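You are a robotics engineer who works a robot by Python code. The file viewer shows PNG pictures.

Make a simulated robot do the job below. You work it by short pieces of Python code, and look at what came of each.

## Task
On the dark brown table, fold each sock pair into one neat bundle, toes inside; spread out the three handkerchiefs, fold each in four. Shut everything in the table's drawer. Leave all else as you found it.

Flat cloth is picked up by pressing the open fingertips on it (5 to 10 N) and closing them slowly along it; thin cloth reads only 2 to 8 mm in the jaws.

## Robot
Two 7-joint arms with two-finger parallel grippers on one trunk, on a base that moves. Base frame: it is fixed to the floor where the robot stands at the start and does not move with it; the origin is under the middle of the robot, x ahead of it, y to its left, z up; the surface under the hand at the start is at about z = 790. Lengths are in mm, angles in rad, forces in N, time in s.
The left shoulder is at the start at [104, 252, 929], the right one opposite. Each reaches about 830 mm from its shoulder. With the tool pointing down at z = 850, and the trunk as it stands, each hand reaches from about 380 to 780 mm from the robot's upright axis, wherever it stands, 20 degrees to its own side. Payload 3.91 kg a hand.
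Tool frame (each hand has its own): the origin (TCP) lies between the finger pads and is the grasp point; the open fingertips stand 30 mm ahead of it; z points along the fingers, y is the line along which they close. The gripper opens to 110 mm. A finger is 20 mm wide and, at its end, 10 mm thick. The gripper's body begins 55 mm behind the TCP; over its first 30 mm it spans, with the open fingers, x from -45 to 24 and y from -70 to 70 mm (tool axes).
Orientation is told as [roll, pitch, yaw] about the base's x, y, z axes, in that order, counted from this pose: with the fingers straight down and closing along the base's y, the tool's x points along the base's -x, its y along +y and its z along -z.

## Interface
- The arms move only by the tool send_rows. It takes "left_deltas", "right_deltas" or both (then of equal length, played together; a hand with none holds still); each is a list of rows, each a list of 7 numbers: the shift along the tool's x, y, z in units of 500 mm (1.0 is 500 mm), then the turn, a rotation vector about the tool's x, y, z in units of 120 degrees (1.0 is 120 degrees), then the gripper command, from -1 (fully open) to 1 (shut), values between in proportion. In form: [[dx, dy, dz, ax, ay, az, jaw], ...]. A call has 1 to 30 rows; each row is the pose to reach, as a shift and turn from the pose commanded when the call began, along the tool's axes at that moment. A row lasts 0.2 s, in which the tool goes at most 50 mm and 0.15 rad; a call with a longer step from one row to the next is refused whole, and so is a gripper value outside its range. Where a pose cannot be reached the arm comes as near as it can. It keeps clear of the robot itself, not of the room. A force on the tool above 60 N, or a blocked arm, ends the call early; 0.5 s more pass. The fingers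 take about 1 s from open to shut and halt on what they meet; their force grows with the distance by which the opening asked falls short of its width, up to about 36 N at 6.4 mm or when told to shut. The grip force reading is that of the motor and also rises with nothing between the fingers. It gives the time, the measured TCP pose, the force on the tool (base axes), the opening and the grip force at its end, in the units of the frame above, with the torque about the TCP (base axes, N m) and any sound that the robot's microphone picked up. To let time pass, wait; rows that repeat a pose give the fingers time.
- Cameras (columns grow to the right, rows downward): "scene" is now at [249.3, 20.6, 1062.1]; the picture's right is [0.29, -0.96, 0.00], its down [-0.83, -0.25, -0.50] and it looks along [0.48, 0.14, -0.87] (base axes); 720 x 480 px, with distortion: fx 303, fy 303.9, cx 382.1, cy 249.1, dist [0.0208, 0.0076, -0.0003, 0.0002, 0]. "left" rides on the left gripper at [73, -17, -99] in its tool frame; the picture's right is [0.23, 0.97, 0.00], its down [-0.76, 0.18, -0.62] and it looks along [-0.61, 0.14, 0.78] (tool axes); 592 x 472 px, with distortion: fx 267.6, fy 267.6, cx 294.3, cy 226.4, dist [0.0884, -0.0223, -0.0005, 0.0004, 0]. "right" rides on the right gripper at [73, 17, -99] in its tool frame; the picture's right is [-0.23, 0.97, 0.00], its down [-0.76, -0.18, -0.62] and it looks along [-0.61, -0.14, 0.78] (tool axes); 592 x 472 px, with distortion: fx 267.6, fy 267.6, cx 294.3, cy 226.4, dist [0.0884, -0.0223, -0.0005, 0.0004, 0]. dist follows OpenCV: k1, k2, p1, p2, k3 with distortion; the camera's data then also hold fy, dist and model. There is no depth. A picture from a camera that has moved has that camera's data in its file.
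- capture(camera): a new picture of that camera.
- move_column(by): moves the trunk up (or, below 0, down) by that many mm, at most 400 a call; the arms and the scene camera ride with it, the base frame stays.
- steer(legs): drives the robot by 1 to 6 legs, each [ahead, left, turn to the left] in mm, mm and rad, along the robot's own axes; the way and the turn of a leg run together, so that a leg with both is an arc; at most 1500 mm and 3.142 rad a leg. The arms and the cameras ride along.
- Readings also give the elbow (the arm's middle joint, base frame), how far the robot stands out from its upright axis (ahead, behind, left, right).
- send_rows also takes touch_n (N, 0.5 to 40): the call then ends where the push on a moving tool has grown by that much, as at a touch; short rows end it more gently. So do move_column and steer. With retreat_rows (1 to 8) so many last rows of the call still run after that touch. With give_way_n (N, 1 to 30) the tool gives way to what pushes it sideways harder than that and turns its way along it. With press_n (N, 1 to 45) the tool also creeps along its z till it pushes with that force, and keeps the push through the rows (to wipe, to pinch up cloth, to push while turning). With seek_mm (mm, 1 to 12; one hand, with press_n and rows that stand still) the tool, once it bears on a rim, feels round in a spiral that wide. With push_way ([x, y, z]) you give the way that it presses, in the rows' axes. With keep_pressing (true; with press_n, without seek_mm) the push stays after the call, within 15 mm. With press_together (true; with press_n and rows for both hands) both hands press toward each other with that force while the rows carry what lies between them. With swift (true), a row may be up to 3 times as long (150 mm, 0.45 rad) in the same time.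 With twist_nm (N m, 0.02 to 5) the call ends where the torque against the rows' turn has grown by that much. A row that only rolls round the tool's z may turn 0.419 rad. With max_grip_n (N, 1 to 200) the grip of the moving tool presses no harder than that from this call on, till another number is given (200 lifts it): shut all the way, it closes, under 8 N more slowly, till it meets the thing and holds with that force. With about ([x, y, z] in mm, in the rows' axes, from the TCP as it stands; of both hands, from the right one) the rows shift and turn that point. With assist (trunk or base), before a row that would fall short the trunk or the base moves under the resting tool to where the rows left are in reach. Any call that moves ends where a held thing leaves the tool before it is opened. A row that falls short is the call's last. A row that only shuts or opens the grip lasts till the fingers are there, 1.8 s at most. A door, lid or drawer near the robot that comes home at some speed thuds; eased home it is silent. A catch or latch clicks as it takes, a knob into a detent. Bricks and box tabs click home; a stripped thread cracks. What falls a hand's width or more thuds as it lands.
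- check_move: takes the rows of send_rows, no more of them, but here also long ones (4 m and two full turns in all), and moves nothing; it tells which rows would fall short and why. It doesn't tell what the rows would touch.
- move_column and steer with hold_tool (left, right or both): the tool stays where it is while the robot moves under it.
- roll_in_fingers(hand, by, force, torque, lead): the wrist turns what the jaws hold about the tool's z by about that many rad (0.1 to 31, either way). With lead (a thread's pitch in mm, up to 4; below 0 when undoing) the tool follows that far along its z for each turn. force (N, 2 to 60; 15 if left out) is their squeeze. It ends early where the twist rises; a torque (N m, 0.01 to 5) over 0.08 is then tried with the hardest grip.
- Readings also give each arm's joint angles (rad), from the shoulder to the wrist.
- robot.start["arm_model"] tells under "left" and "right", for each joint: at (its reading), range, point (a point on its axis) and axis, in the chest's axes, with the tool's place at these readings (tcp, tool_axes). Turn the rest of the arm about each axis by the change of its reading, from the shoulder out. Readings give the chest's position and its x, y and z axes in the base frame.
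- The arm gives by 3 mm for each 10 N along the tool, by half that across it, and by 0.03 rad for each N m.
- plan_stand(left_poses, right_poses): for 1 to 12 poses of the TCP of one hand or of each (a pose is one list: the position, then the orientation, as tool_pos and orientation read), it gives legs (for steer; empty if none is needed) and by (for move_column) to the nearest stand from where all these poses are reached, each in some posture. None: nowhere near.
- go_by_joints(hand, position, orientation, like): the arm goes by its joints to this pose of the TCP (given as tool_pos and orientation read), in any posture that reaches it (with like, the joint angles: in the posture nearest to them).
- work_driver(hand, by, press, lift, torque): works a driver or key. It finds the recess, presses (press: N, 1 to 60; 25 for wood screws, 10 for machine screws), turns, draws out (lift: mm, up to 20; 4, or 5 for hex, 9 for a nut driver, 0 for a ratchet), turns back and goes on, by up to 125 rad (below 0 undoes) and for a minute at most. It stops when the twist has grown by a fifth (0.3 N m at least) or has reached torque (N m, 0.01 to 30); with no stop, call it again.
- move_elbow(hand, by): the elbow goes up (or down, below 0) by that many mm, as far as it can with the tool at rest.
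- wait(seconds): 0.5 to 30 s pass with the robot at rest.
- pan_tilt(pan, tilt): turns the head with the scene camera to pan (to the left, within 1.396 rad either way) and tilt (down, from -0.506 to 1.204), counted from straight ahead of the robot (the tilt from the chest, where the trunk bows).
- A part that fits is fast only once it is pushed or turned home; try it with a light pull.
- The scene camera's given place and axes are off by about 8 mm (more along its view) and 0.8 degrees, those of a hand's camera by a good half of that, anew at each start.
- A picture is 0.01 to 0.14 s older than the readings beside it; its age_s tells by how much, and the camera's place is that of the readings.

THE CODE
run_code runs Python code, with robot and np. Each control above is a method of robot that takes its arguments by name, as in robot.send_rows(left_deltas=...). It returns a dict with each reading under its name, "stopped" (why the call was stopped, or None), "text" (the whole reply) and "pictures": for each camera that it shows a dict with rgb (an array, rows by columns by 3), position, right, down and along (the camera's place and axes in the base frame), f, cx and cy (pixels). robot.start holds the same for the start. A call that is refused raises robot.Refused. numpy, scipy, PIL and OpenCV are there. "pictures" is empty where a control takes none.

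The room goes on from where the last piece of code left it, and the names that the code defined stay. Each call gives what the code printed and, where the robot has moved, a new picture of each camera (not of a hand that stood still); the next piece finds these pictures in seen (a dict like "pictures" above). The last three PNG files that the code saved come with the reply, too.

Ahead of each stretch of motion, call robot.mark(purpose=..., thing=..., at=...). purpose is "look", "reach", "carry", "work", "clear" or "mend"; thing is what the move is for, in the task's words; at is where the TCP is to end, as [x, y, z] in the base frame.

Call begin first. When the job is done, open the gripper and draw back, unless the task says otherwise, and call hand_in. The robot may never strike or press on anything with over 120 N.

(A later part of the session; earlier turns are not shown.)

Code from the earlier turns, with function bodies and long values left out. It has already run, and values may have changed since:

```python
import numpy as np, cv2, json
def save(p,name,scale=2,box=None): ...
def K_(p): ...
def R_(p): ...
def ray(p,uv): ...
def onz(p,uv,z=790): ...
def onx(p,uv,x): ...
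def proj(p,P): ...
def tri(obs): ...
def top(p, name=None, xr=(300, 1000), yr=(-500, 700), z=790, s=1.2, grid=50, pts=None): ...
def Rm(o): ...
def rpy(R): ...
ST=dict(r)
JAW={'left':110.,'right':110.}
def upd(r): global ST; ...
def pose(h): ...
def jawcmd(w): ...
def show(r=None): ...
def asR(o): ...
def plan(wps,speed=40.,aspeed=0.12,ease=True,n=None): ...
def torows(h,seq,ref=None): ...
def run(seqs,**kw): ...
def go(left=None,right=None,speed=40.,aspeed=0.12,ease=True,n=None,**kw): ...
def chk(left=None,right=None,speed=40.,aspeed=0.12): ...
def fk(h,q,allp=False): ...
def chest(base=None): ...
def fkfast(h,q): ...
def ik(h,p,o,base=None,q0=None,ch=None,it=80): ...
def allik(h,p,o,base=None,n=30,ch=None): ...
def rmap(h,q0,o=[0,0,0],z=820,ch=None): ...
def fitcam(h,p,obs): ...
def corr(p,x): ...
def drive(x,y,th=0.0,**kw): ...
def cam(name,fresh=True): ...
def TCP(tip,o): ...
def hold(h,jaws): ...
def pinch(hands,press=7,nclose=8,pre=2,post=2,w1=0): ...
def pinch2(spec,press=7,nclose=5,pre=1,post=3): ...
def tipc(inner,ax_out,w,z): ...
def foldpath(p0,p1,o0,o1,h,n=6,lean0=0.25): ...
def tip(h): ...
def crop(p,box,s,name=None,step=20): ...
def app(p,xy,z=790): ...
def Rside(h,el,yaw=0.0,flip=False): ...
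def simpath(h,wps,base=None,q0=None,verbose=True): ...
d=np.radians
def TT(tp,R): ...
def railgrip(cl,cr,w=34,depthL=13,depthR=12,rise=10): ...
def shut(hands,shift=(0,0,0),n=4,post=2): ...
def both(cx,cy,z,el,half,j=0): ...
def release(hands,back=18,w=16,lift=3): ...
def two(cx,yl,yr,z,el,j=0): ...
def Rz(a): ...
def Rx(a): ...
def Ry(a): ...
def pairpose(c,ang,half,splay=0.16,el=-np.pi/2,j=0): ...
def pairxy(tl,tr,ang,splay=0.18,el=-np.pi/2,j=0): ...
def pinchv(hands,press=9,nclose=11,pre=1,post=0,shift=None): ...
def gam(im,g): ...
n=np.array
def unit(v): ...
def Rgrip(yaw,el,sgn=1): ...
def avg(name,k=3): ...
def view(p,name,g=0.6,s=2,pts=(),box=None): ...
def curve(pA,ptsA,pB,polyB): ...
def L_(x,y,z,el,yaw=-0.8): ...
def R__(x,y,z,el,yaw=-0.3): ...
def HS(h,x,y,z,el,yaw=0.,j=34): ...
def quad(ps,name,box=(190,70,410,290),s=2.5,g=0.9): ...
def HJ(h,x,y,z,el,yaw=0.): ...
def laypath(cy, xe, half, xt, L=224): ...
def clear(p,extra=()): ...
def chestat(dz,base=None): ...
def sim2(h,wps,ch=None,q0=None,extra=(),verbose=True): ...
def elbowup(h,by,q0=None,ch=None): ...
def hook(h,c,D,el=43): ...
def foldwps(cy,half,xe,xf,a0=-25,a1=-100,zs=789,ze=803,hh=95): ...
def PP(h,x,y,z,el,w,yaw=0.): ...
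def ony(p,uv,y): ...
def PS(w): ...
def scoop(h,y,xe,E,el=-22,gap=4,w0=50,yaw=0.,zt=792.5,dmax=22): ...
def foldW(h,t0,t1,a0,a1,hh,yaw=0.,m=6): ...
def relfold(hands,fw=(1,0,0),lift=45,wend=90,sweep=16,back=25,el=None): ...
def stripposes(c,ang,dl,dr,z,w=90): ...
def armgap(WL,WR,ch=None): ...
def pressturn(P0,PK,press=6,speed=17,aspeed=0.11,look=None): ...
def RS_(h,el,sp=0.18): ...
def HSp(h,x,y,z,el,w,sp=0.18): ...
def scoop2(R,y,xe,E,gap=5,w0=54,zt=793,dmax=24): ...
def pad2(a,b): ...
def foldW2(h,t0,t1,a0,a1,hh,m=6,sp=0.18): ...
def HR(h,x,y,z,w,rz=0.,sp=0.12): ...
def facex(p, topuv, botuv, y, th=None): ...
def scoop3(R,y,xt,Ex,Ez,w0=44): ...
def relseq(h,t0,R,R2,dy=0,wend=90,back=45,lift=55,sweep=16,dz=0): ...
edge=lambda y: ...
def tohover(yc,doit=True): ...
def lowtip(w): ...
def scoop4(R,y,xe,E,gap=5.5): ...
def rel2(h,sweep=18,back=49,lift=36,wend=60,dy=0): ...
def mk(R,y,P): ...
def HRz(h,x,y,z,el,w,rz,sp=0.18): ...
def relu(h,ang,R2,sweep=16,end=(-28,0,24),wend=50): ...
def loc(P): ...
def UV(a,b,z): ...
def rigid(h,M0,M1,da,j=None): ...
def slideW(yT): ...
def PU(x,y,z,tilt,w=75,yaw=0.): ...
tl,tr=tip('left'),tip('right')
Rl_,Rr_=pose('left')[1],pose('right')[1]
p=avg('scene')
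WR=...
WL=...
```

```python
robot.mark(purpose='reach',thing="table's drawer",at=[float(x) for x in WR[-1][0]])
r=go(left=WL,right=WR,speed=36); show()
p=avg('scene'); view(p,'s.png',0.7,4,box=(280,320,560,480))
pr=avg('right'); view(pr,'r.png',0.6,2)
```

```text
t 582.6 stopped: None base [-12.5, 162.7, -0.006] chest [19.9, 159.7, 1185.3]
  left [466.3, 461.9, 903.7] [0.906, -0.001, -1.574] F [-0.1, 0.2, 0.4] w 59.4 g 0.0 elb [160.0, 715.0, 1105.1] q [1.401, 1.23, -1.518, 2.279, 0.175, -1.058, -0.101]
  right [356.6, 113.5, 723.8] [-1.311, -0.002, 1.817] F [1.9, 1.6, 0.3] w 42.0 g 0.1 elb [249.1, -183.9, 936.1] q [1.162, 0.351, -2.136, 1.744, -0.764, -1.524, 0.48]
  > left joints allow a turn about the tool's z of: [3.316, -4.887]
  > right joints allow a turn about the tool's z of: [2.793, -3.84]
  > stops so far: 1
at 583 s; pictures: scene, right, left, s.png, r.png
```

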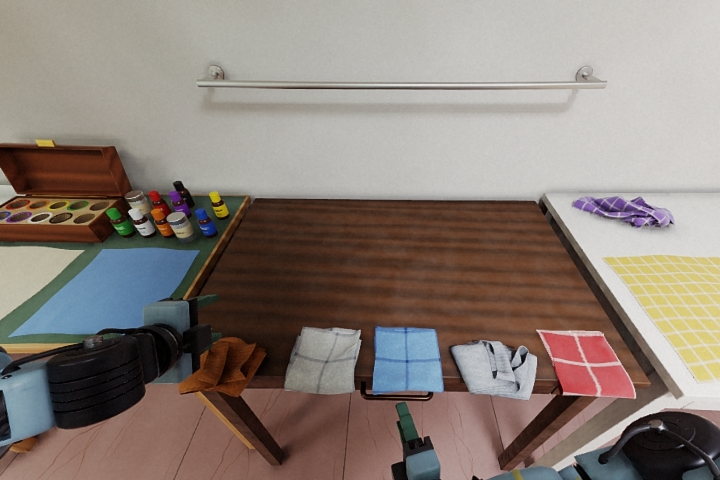

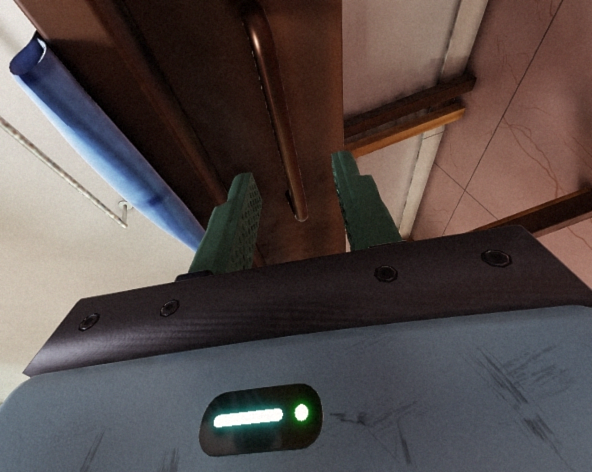

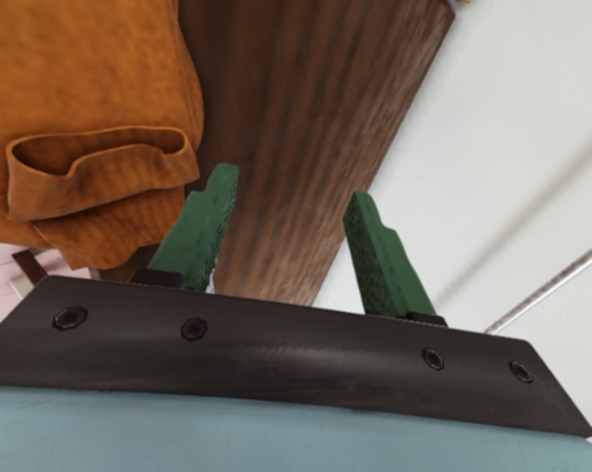

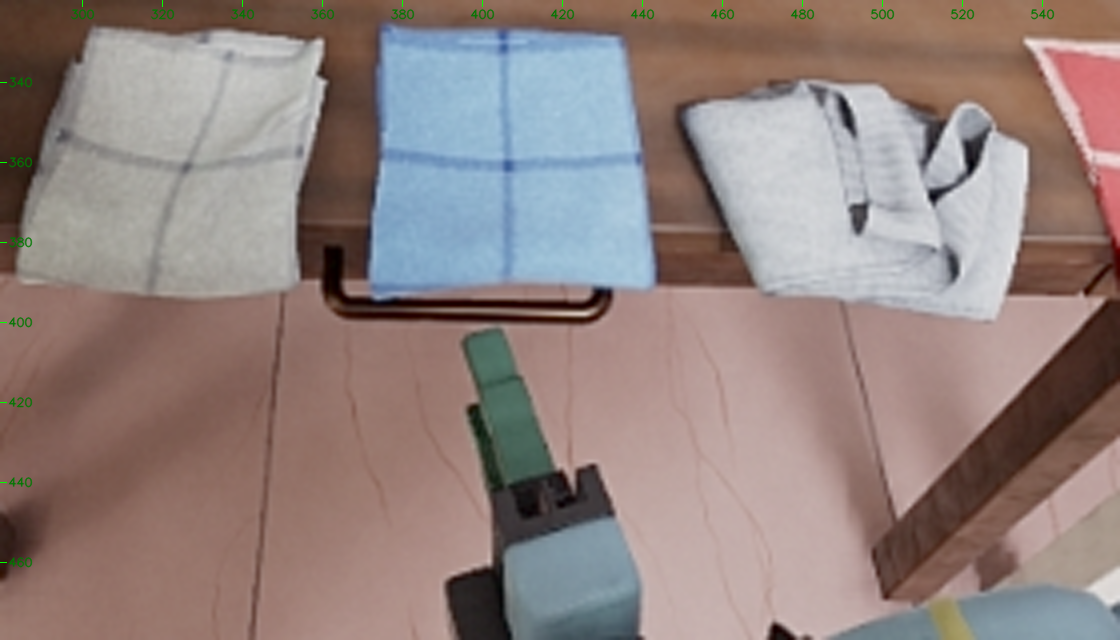

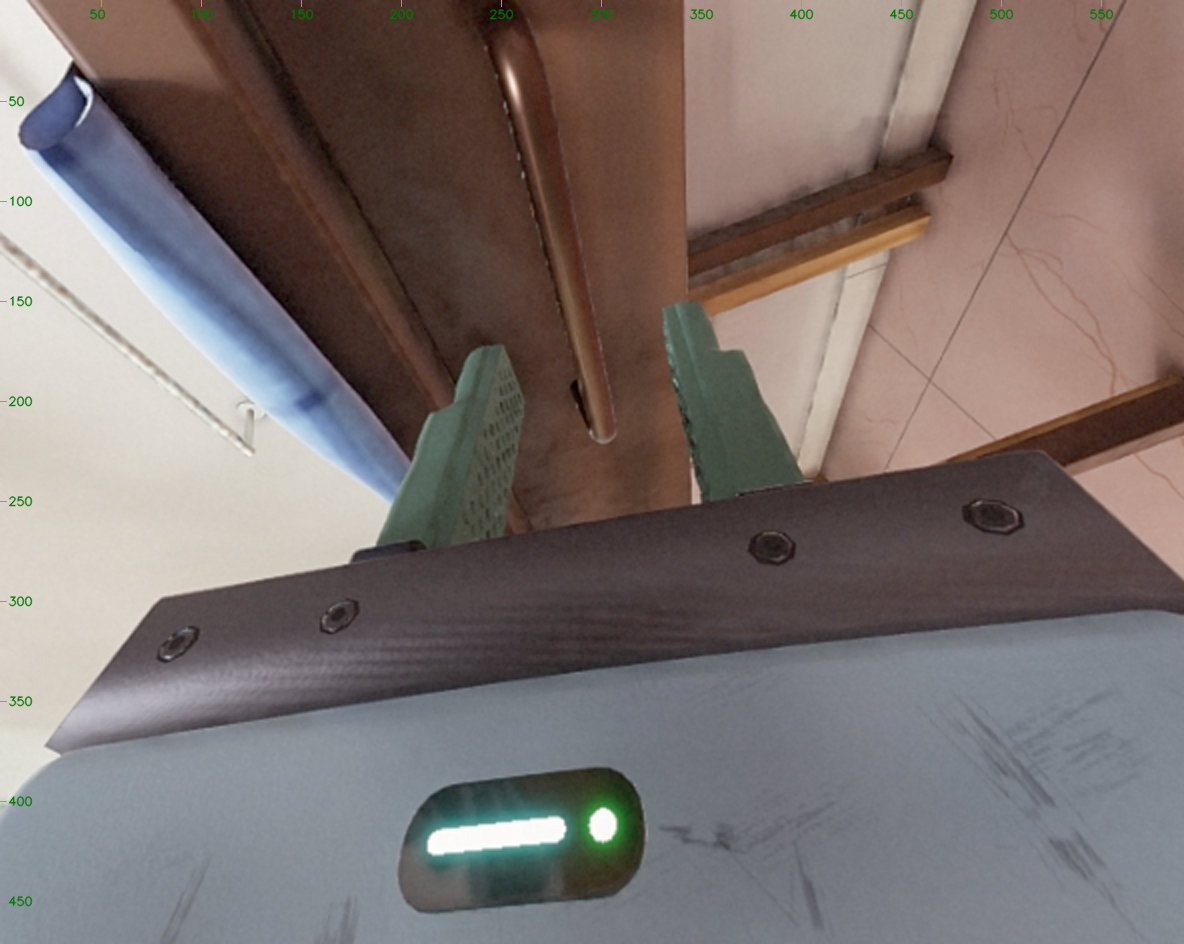

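```python
def lineX(pa,uvA,pb,uv1,uv2):
    r1=ray(pb,uv1)[0]; r2=ray(pb,uv2)[0]; nn=np.cross(r1,r2); o=n(pa['position']); dd=ray(pa,uvA)[0]
    return o+dd*((n(pb['position'])-o)@nn)/(dd@nn)
for uv in [(375,397.2),(400,397.5),(420,397.7)]: print('bar',lineX(p,uv,pr,(266.5,70),(294,180)).round(1))
for uv in [(360,391),(450,392.3),(540,393.3)]: print('front bottom',lineX(p,uv,pr,(342,40),(343.5,130)).round(1))
print('post base',tri([(p,(362.5,381.5)),(pr,(287,193))]))
print('front top',onx(pr,(150,47),447).round(1),onx(pr,(200,135),447).round(1))
print('gap R',onx(p,(551,393),443),onx(p,(556,388),443))
```

```text
bar [412.4 170.5 711.4]
bar [411.2 119.7 712.6]
bar [410.4  79.2 713.5]
front bottom [445.4 205.2 660.6]
front bottom [441.2   5.6 663.4]
front bottom [ 439.4 -190.5  665.1]
post base (array([446.04, 194.79, 713.95]), [array([ 1.2, -1.4]), array([2.3, 3.4])])
front top [447.   65.9 762.3] [447.  115.5 760.5]
gap R [ 443.   -218.33  658.3 ] [ 443.   -219.3   684.38]
at 583 s; pictures: none, as the robot has not moved
```

```python
W=PP('right',427.5,124,708,-15,36,0.25)
robot.mark(purpose='reach',thing="table's drawer",at=[float(x) for x in W[0]])
r=go(right=[W],speed=15,touch_n=8); print(r['stopped'],tip('right'))
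if not r['stopped']:
    r=upd(robot.send_rows(right_deltas=hold('right',[0]),max_grip_n=18)); JAW['right']=0; show()
    P,R=pose('right')
    robot.mark(purpose='work',thing="table's drawer",at=[float(x) for x in P+[-45,1,0]])
    r=go(right=[(P+[-45,1,0],R,0)],speed=10,give_way_n=5); show()
p=avg('scene'); view(p,'s.png',0.7,2)
```

```text
None [427.69 124.37 708.63]
t 586.9 stopped: None base [-12.5, 162.7, -0.006] chest [20.3, 159.5, 1184.6]
  left [466.5, 462.0, 903.7] [0.906, -0.002, -1.573] F [-0.1, 0.1, 0.6] w 59.4 g 0.0 elb [159.9, 715.0, 1104.1] q [1.403, 1.232, -1.517, 2.281, 0.178, -1.059, -0.103]
  right [399.6, 116.7, 716.2] [-1.306, -0.007, 1.821] F [1.7, 1.4, 0.5] w 12.0 g 17.2 elb [261.1, -178.1, 943.9] q [1.208, 0.333, -2.105, 1.648, -0.716, -1.415, 0.524]
  > right joints allow a turn about the tool's z of: [3.142, -3.84]
  > stops so far: 1
t 588.4 stopped: None base [-12.5, 162.7, -0.006] chest [20.5, 159.6, 1184.6]
  left [466.6, 462.0, 903.6] [0.904, -0.002, -1.573] F [-0.2, 0.1, 0.6] w 59.4 g 0.0 elb [159.9, 715.0, 1104.1] q [1.403, 1.232, -1.517, 2.281, 0.178, -1.059, -0.103]
  right [356.3, 117.7, 715.9] [-1.307, -0.007, 1.819] F [4.7, 2.0, 0.6] w 11.8 g 17.8 elb [244.0, -179.9, 930.1] q [1.141, 0.34, -2.121, 1.712, -0.773, -1.504, 0.485]
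  > right joints allow a turn about the tool's z of: [2.793, -3.84]
  > stops so far: 1
at 588 s; pictures: scene, right, s.png
```

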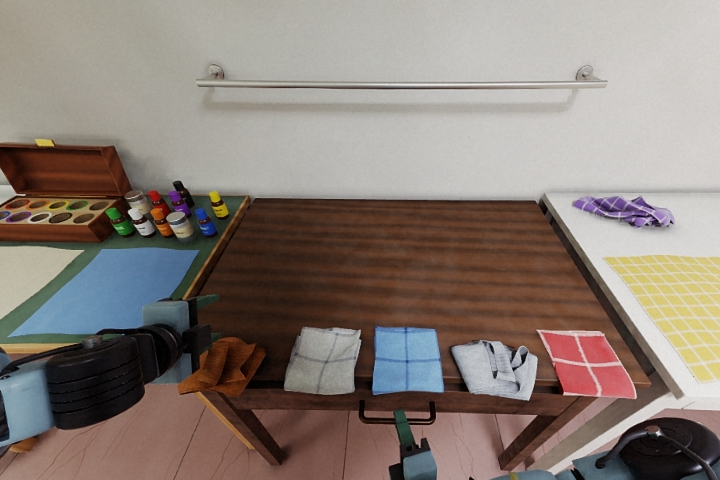

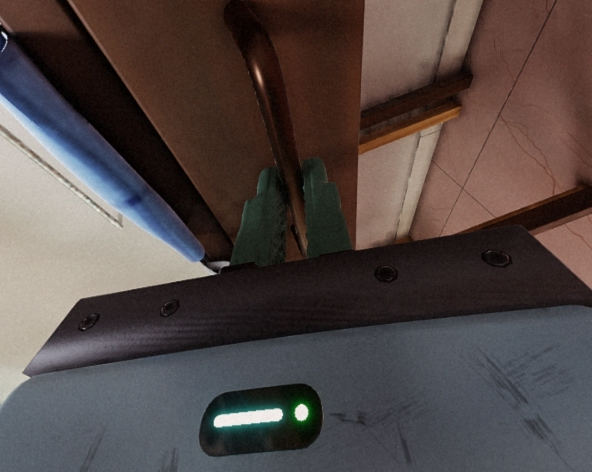

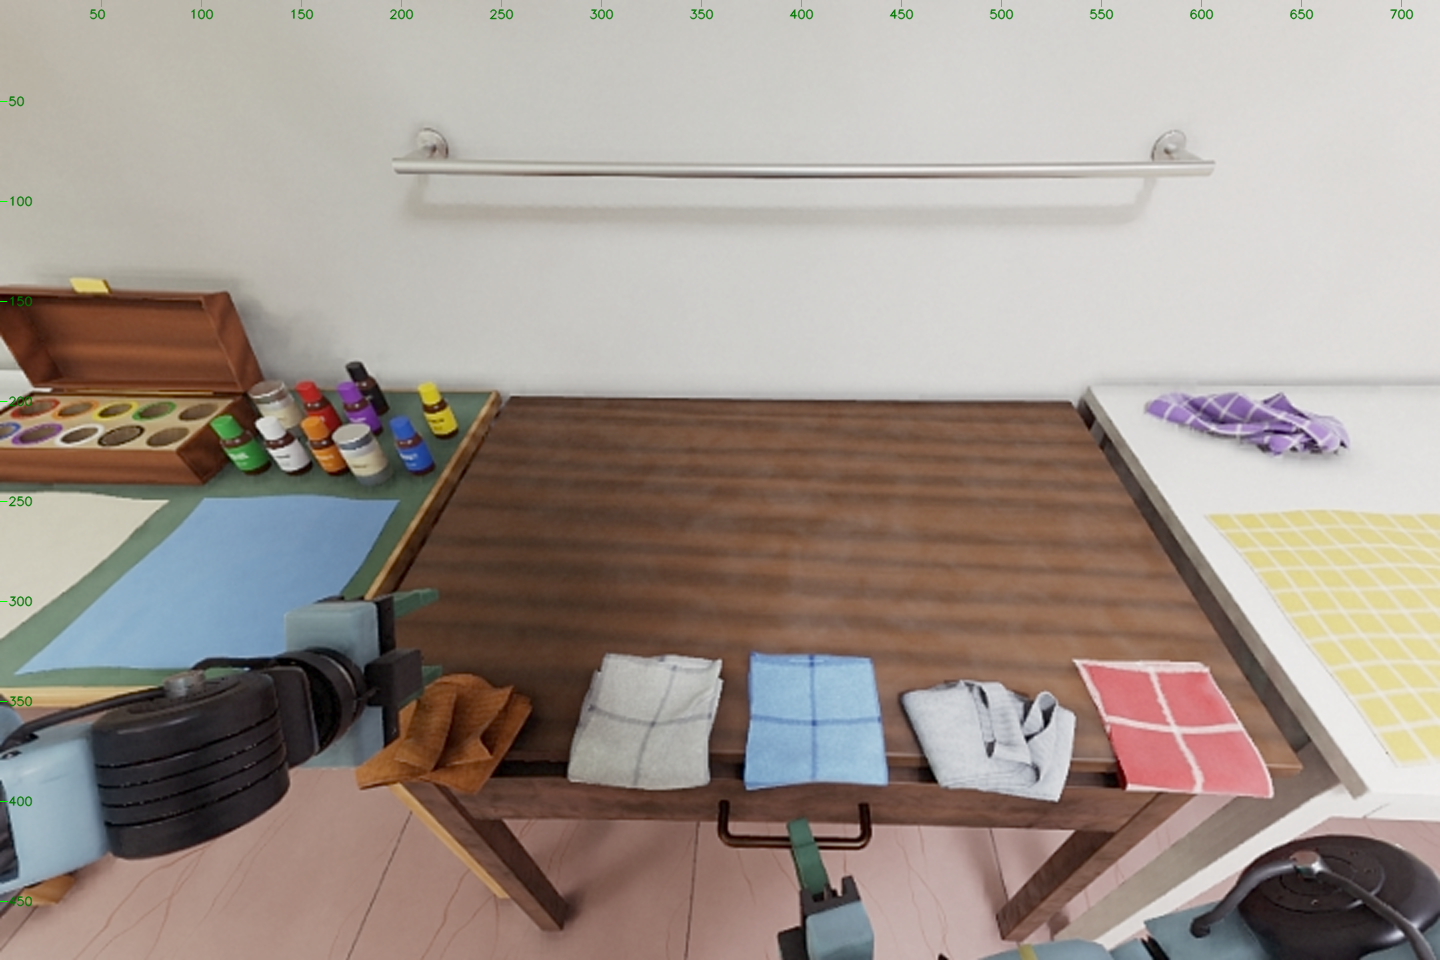

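```python
robot.mark(purpose='work',thing="table's drawer",at=[106.,123.,716.])
b=ST['robot x, y, heading']
r=drive(b[0]-250,b[1]+5.6,b[2],touch_n=16); show()
p=avg('scene'); view(p,'s.png',0.55,2)
pl=avg('left'); view(pl,'l.png',0.6,2)
```

```text
t 593.9 stopped: None base [-267.5, 165.7, -0.007] chest [-232.5, 165.3, 1184.7]
  left [213.9, 467.6, 903.6] [0.906, -0.002, -1.574] F [0.0, 0.4, 0.2] w 59.4 g 0.0 elb [-91.7, 720.9, 1104.1] q [1.403, 1.232, -1.517, 2.281, 0.178, -1.059, -0.103]
  right [103.0, 123.6, 715.7] [-1.305, -0.007, 1.818] F [3.5, 2.4, 0.6] w 11.8 g 17.6 elb [-8.0, -175.0, 930.0] q [1.14, 0.34, -2.119, 1.714, -0.773, -1.504, 0.485]
  > stops so far: 1
at 594 s; pictures: scene, right, left, s.png, l.png
```

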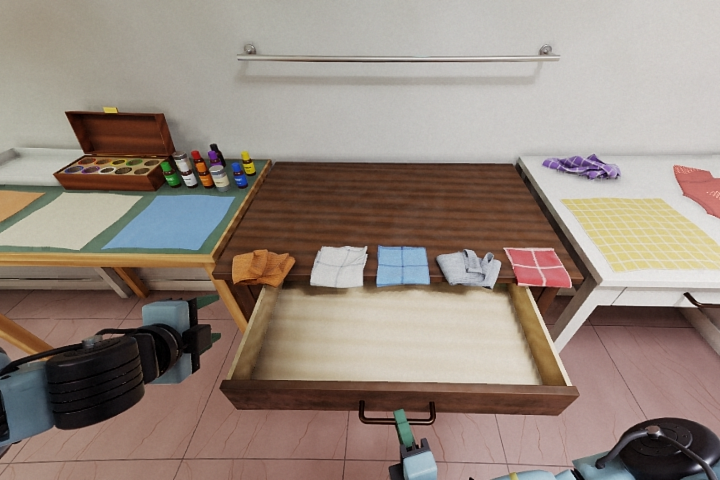

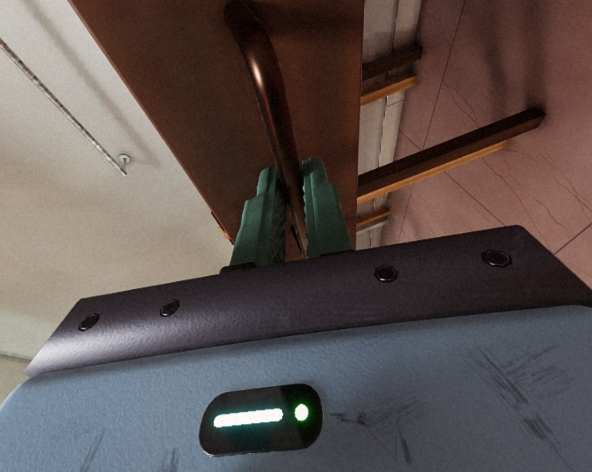

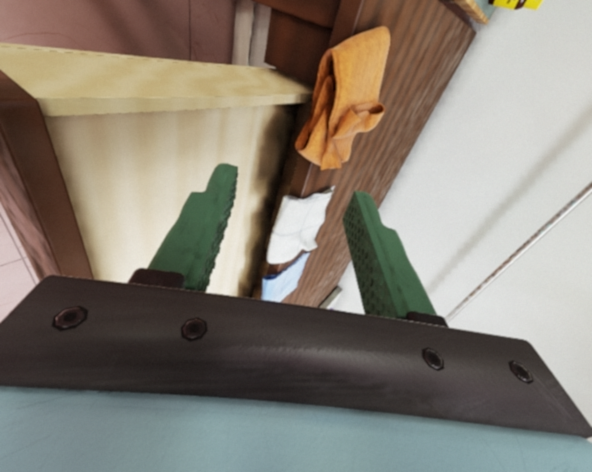

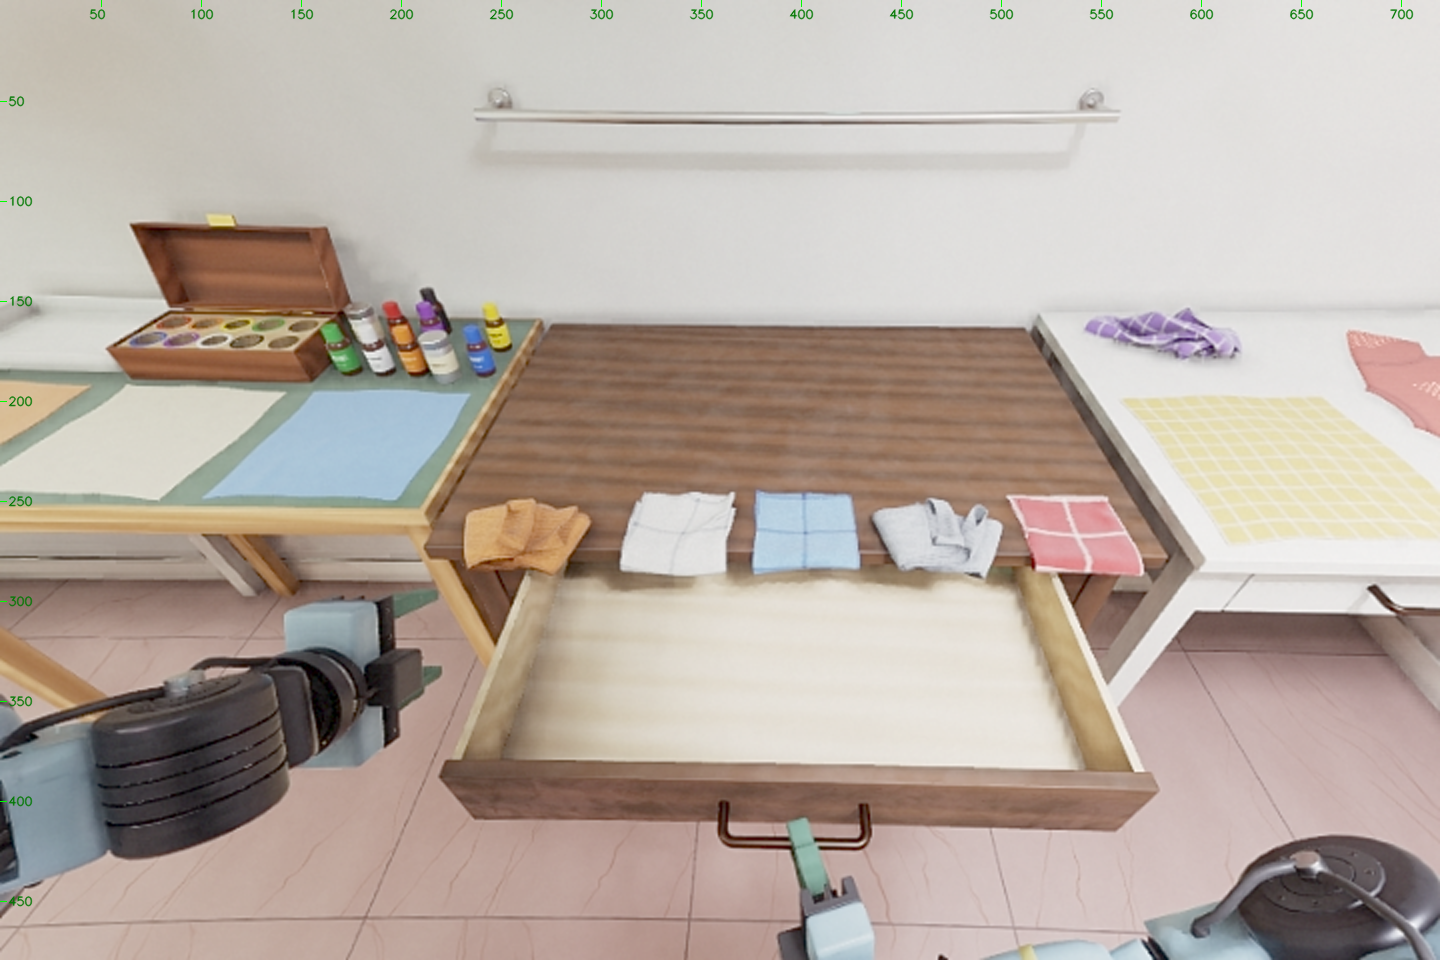

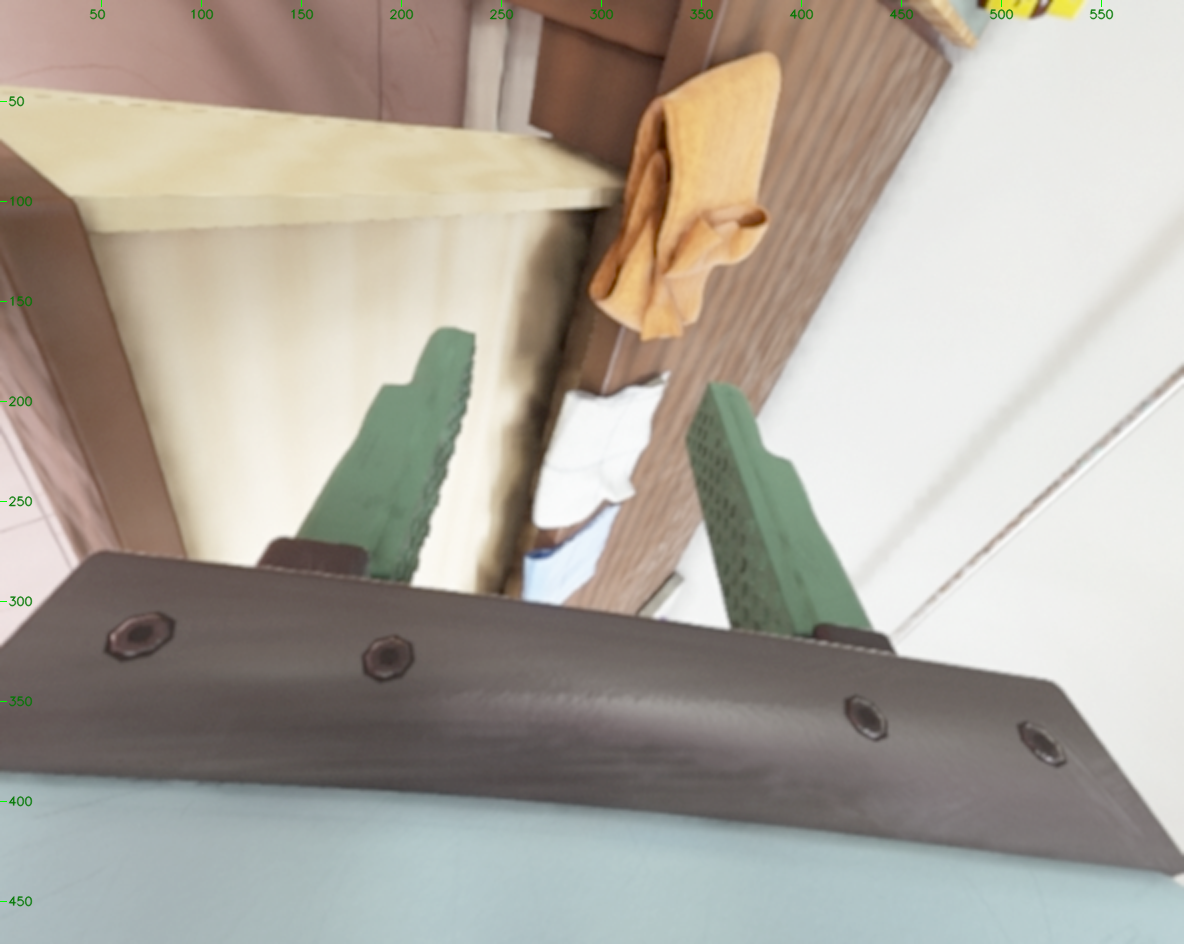

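```python
view(p,'s.png',0.7,5,box=(205,260,345,420)); view(p,'s2.png',0.7,5,box=(470,260,610,420))
print('front top inner L',tri([(p,(224,380.5)),(pl,(37,99))]))
for z in (762,755,750,745):
    print(z,[onz(p,uv,z).round(0) for uv in [(224,380.5),(576,386.5),(227,380),(232,380),(267,286),(566,386),(572,386),(526,287)]])
print('wall top L outer',lineX(p,(245,334),pl,(60,97.5),(280,94)).round(1),'inner',lineX(p,(249.5,334),pl,(60,115),(280,104)).round(1))
```

```text
front top inner L (array([179.67, 472.56, 754.42]), [array([ 0.4, -0.9]), array([-4.6, -0.9])])
762 [array([175., 469., 762.]), array([ 161., -209.,  762.]), array([175., 463., 762.]), array([175., 454., 762.]), array([412., 452., 762.]), array([ 162., -190.,  762.]), array([ 162., -202.,  762.]), array([ 406., -202.,  762.])]
755 [array([178., 472., 755.]), array([ 164., -213.,  755.]), array([179., 467., 755.]), array([178., 457., 755.]), array([418., 455., 755.]), array([ 165., -194.,  755.]), array([ 165., -206.,  755.]), array([ 412., -206.,  755.])]
750 [array([180., 475., 750.]), array([ 167., -216.,  750.]), array([181., 469., 750.]), array([181., 460., 750.]), array([422., 457., 750.]), array([ 167., -197.,  750.]), array([ 167., -209.,  750.]), array([ 416., -209.,  750.])]
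745 [array([182., 477., 745.]), array([ 169., -219.,  745.]), array([183., 472., 745.]), array([183., 462., 745.]), array([426., 460., 745.]), array([ 169., -200.,  745.]), array([ 170., -212.,  745.]), array([ 420., -212.,  745.])]
wall top L outer [283.9 468.7 748.6] inner [283.9 458.8 748.4]
at 594 s; pictures: s.png, s2.png
```

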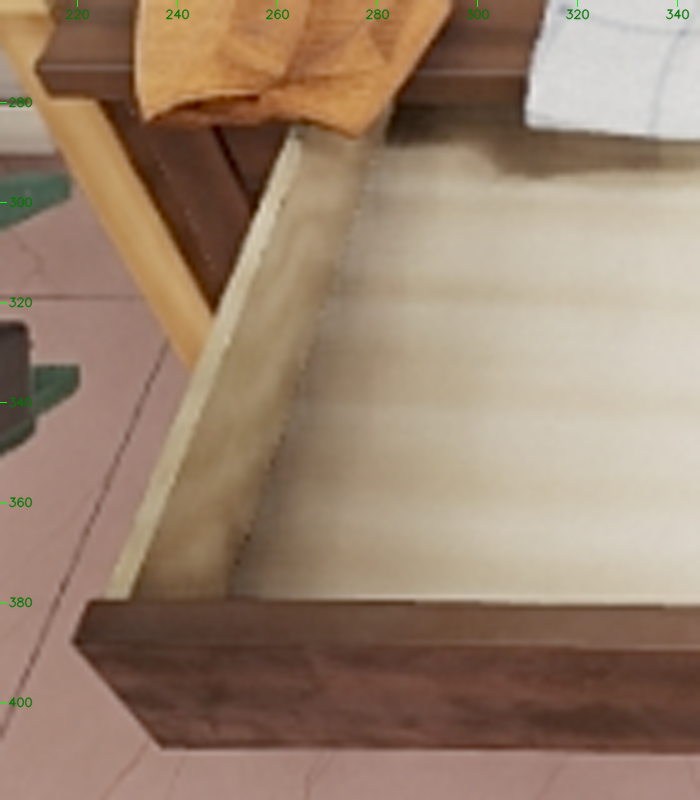

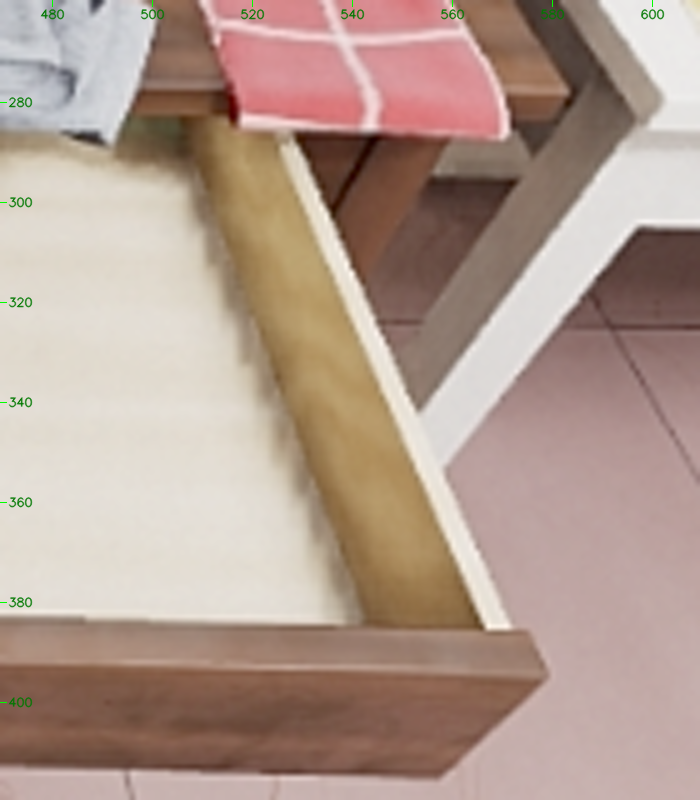

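```python
print([ony(p,uv,y).round(0) for uv,y in [((249.5,380),460),((267,330),458),((280,295),455)]])
print([ony(p,uv,y).round(0) for uv,y in [((543,385),-198),((523,331),-202),((510,295),-206)]])
top(p,'t.png',(100,560),(-340,600),672,1.5); top(p,'t2.png',(340,560),(-340,600),795,1.5)
print(p['position'])
```

```text
[array([216., 460., 670.]), array([346., 458., 666.]), array([465., 455., 660.])]
[array([ 205., -198.,  666.]), array([ 342., -202.,  665.]), array([ 459., -206.,  664.])]
[ -89.05  162.74 1353.51]
at 594 s; pictures: t.png, t2.png
```

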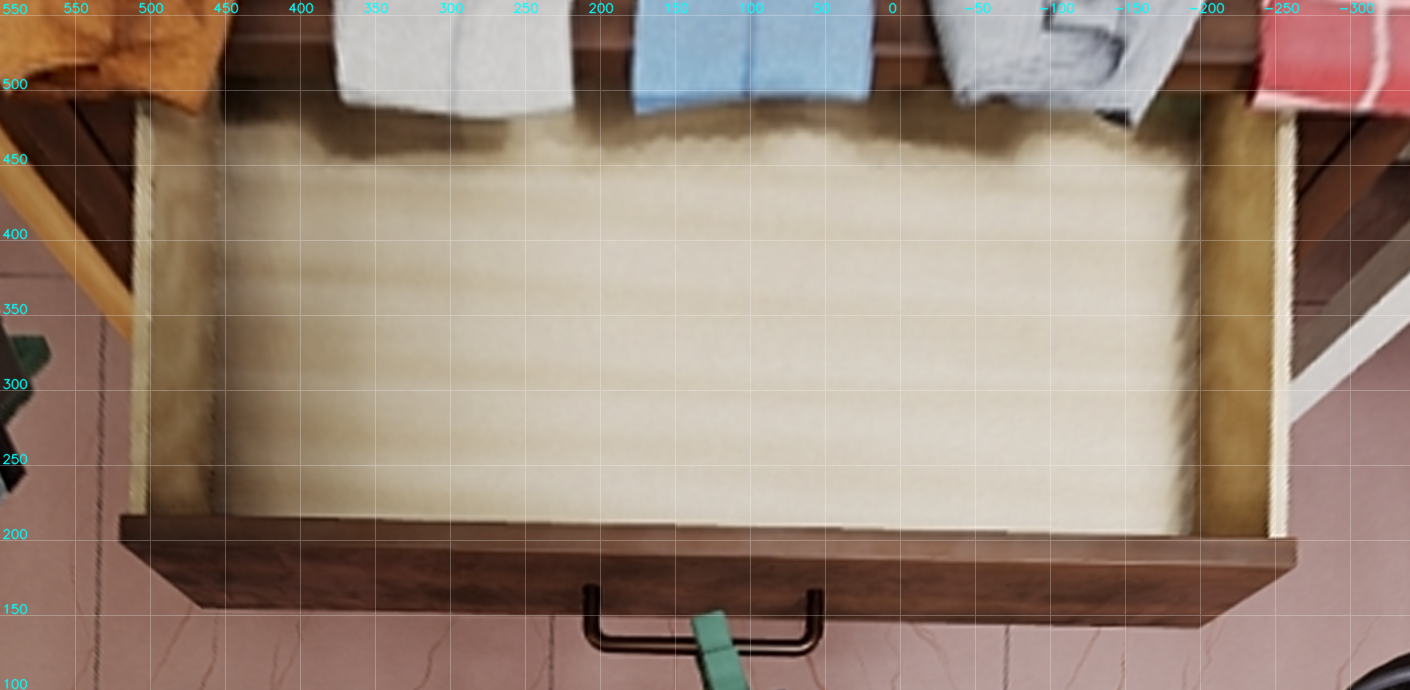

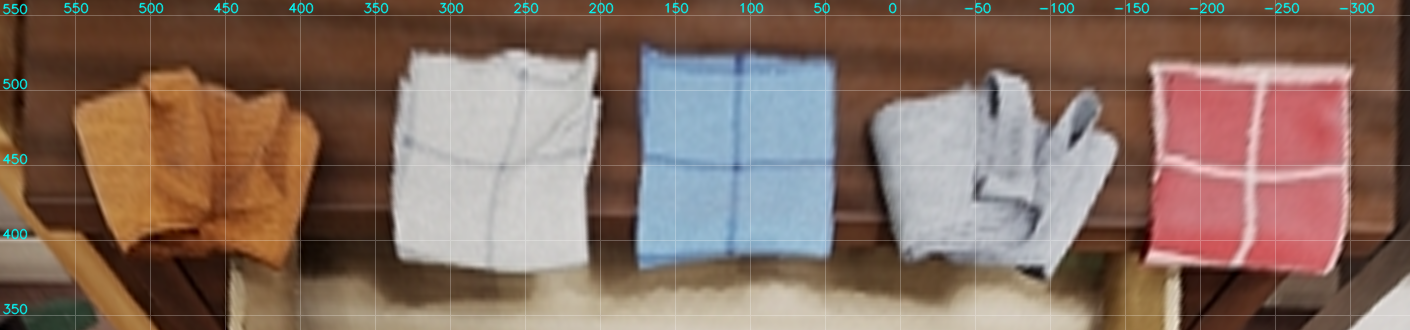

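```python
P,R=pose('right'); z=R[:,2]
P1=P+[-36,0.8,0]
c=chk(right=[(P1,R,0)],speed=10)
R2=Rside('right',d(-25),0.3)
W2=[(P1,R,34),(P1-z*22,R,40),(P1-z*34+[0,-6,25],R,44),(TT([95,70,800],R2),R2,50),PP('right',200,0,835,-25,56,0.12),PP('right',345,-62,812,-24,64)]
c=chk(right=[(P1,R,0)]+W2,speed=30)
sim2('right',[(P1,R,0)]+W2)
```

```text
5 rows: every row is in reach
19 rows: every row is in reach
   right [ 67. 124. 716.] err 0.0 dq 0.04 q [ 1.09  0.33 -2.15  1.75 -0.82 -1.58  0.46] elb [ -22. -173.  919.] wr [-111.   79.  766.] clr elb 433 fore 461
   right [ 67. 124. 716.] err 0.0 dq 0 q [ 1.09  0.33 -2.15  1.75 -0.82 -1.58  0.46] elb [ -22. -173.  919.] wr [-111.   79.  766.] clr elb 438 fore 471
   right [ 46. 119. 721.] err 0.2 dq 0.03 q [ 1.07  0.35 -2.17  1.8  -0.84 -1.63  0.44] elb [ -28. -178.  916.] wr [-131.   74.  772.] clr elb 440 fore 476
   right [ 35. 110. 750.] err 0.0 dq 0.07 q [ 1.09  0.39 -2.18  1.93 -0.86 -1.69  0.38] elb [ -25. -192.  923.] wr [-143.   65.  800.] clr elb 435 fore 483
   right [ 69.  62. 813.] err 0.0 dq 0.08 q [ 1.32  0.63 -2.16  2.28 -0.62 -1.54  0.26] elb [   1. -264.  994.] wr [-96.  11. 893.] clr elb 414 fore 453
   right [173.  -3. 848.] err 0.0 dq 0.04 q [ 1.51  0.79 -2.03  2.23 -0.37 -1.4   0.31] elb [   5. -306. 1054.] wr [  2. -24. 928.] clr elb 416 fore 432
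   right [318. -62. 824.] err 0.0 dq 0.07 q [ 1.58  0.74 -1.94  1.76 -0.24 -1.05  0.4 ] elb [  25. -292. 1069.] wr [144. -62. 902.] clr elb 428 fore 293
at 594 s; pictures: scene
```

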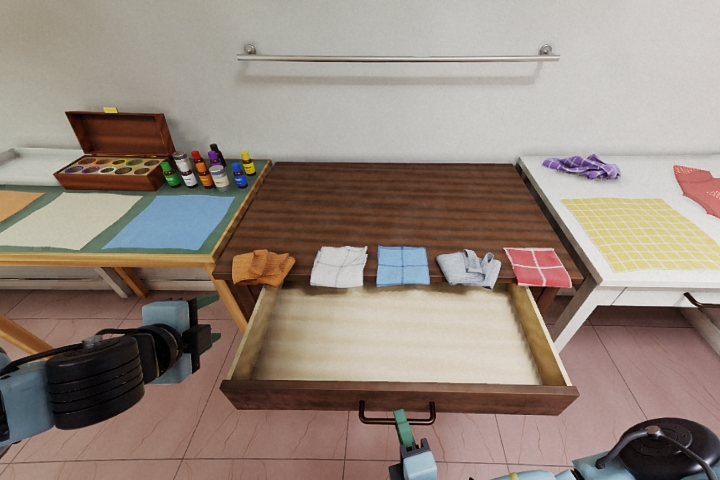

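```python
robot.mark(purpose='work',thing="table's drawer",at=[float(x) for x in P1])
r=go(right=[(P1,R,0)],speed=10,touch_n=12); print(r['stopped'],pose('right')[0],ST['right_force'])
if not r['stopped']:
    robot.mark(purpose='clear',thing="table's drawer",at=[float(x) for x in W2[2][0]])
    r=run({'right':[(P1,R,22),(P1-z*3,R,34),(P1-z*14,R,38)]},max_grip_n=200)
    WR=W2[1:]; Pl,Rl_=pose('left')
    WL=[PP('left',238,467,884,-37,60),PP('left',245,467,881,-36,60),PP('left',270,466,868,-33,61),PP('left',305,464,845,-28,62),PP('left',345,462,812,-24,64)]
    robot.mark(purpose='reach',thing='sock bundles',at=[float(x) for x in WR[-1][0]])
    r=go(left=WL,right=WR,speed=36); show()
p=avg('scene'); view(p,'s.png',0.7,3,box=(200,220,600,440))
pl=avg('left'); view(pl,'l.png',0.7,2); pr=avg('right'); view(pr,'r.png',0.7,2)
```

```text
stopped in row 3 (right hand): the force on the tool changed by as much as was asked; the commanded pose now lies on the row's line, as far along as the tool got [ 98.1 123.2 716.1] [2.2, 3.2, 0.4]
at 595 s; pictures: scene, right, s.png, l.png, r.png
```

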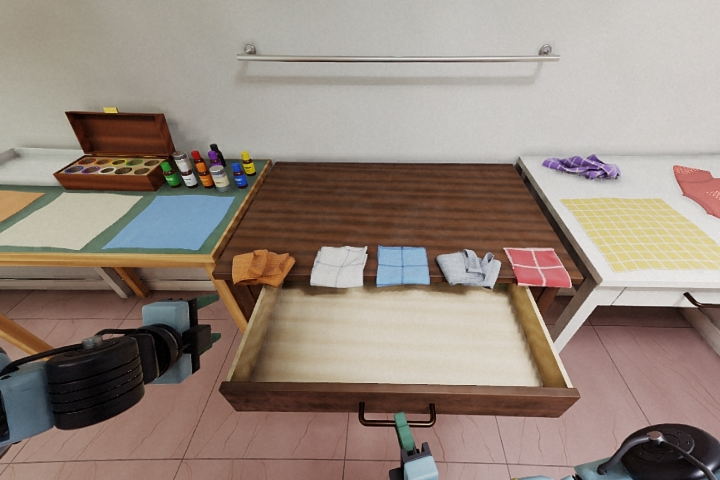

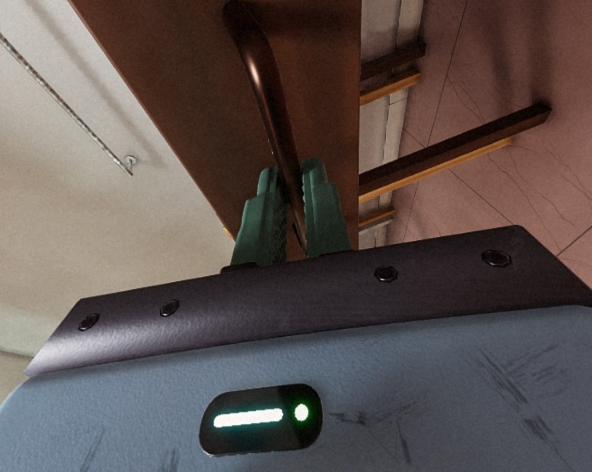

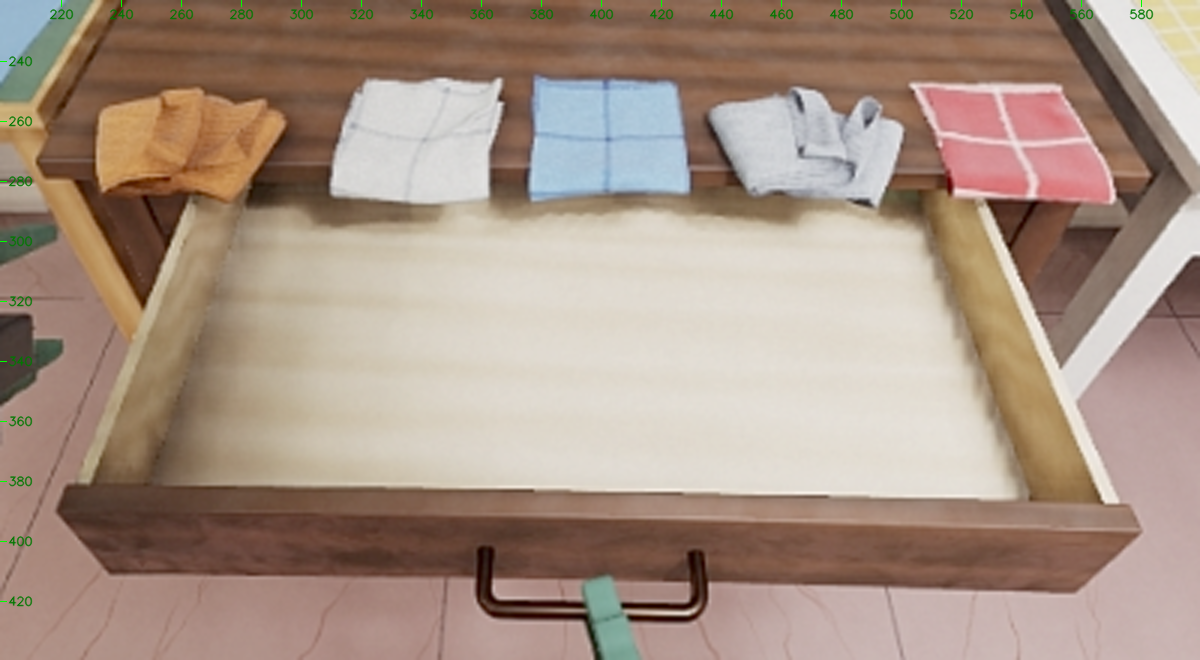

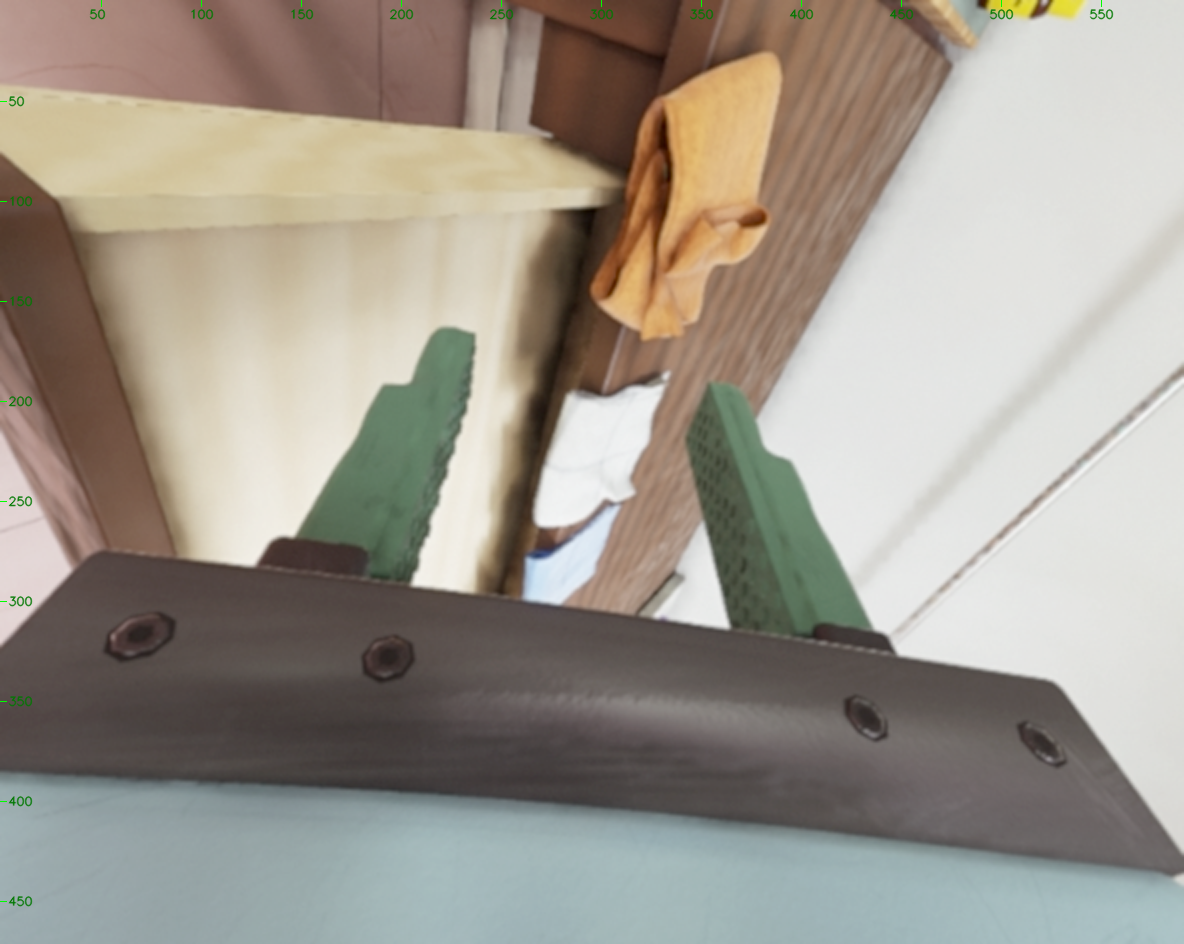

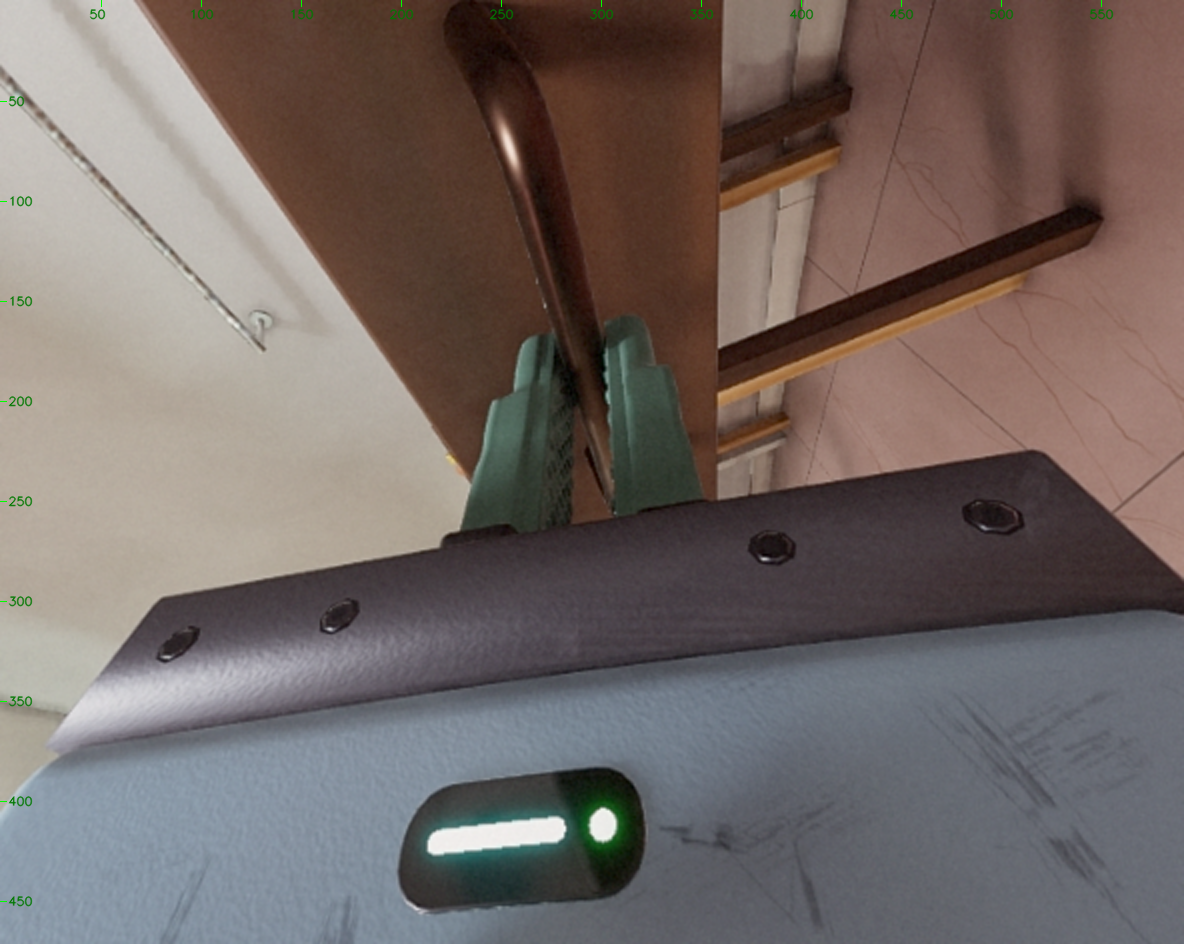

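```python
P1,R=pose('right'); z=R[:,2]
robot.mark(purpose='clear',thing="table's drawer",at=[float(x) for x in P1-z*34])
r=run({'right':[(P1,R,22),(P1-z*3,R,34),(P1-z*14,R,38)]},max_grip_n=200)
WR=[(P1-z*26,R,40),(P1-z*36+[0,-6,25],R,44),(TT([122,70,800],R2),R2,50),PP('right',220,0,835,-25,56,0.12),PP('right',345,-62,812,-24,64)]
WL=[PP('left',238,467,884,-37,60),PP('left',245,467,881,-36,60),PP('left',270,466,868,-33,61),PP('left',305,464,845,-28,62),PP('left',355,462,812,-24,64)]
c=chk(left=WL,right=WR,speed=36)
if 'every row' in c['text']:
    robot.mark(purpose='reach',thing='sock bundles',at=[float(x) for x in WR[-1][0]])
    r=go(left=WL,right=WR,speed=36); show()
p=avg('scene'); view(p,'s.png',0.7,3,box=(200,220,600,440))
pl=avg('left'); view(pl,'l.png',0.6,3,box=(120,0,480,320)); pr=avg('right'); view(pr,'r.png',0.7,3,box=(120,0,480,320))
```

```text
13 rows: every row is in reach
t 599.4 stopped: None base [-267.4, 165.7, -0.007] chest [-232.1, 165.4, 1184.7]
  left [328.1, 461.8, 823.9] [1.147, -0.004, -1.569] F [-0.2, 0.1, 0.2] w 62.4 g 0.1 elb [-39.1, 663.9, 1032.1] q [1.251, 0.923, -1.477, 1.733, -0.293, -0.822, 0.152]
  right [318.1, -62.3, 823.4] [-1.149, -0.002, 1.567] F [1.9, 1.1, 0.4] w 63.4 g 0.0 elb [23.8, -292.9, 1065.9] q [1.571, 0.744, -1.925, 1.761, -0.243, -1.052, 0.386]
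  > left joints allow a turn about the tool's z of: [3.84, -5.061]
  > right joints allow a turn about the tool's z of: [4.712, -3.84]
  > stops so far: 1
at 599 s; pictures: scene, right, left, s.png, l.png, r.png
```

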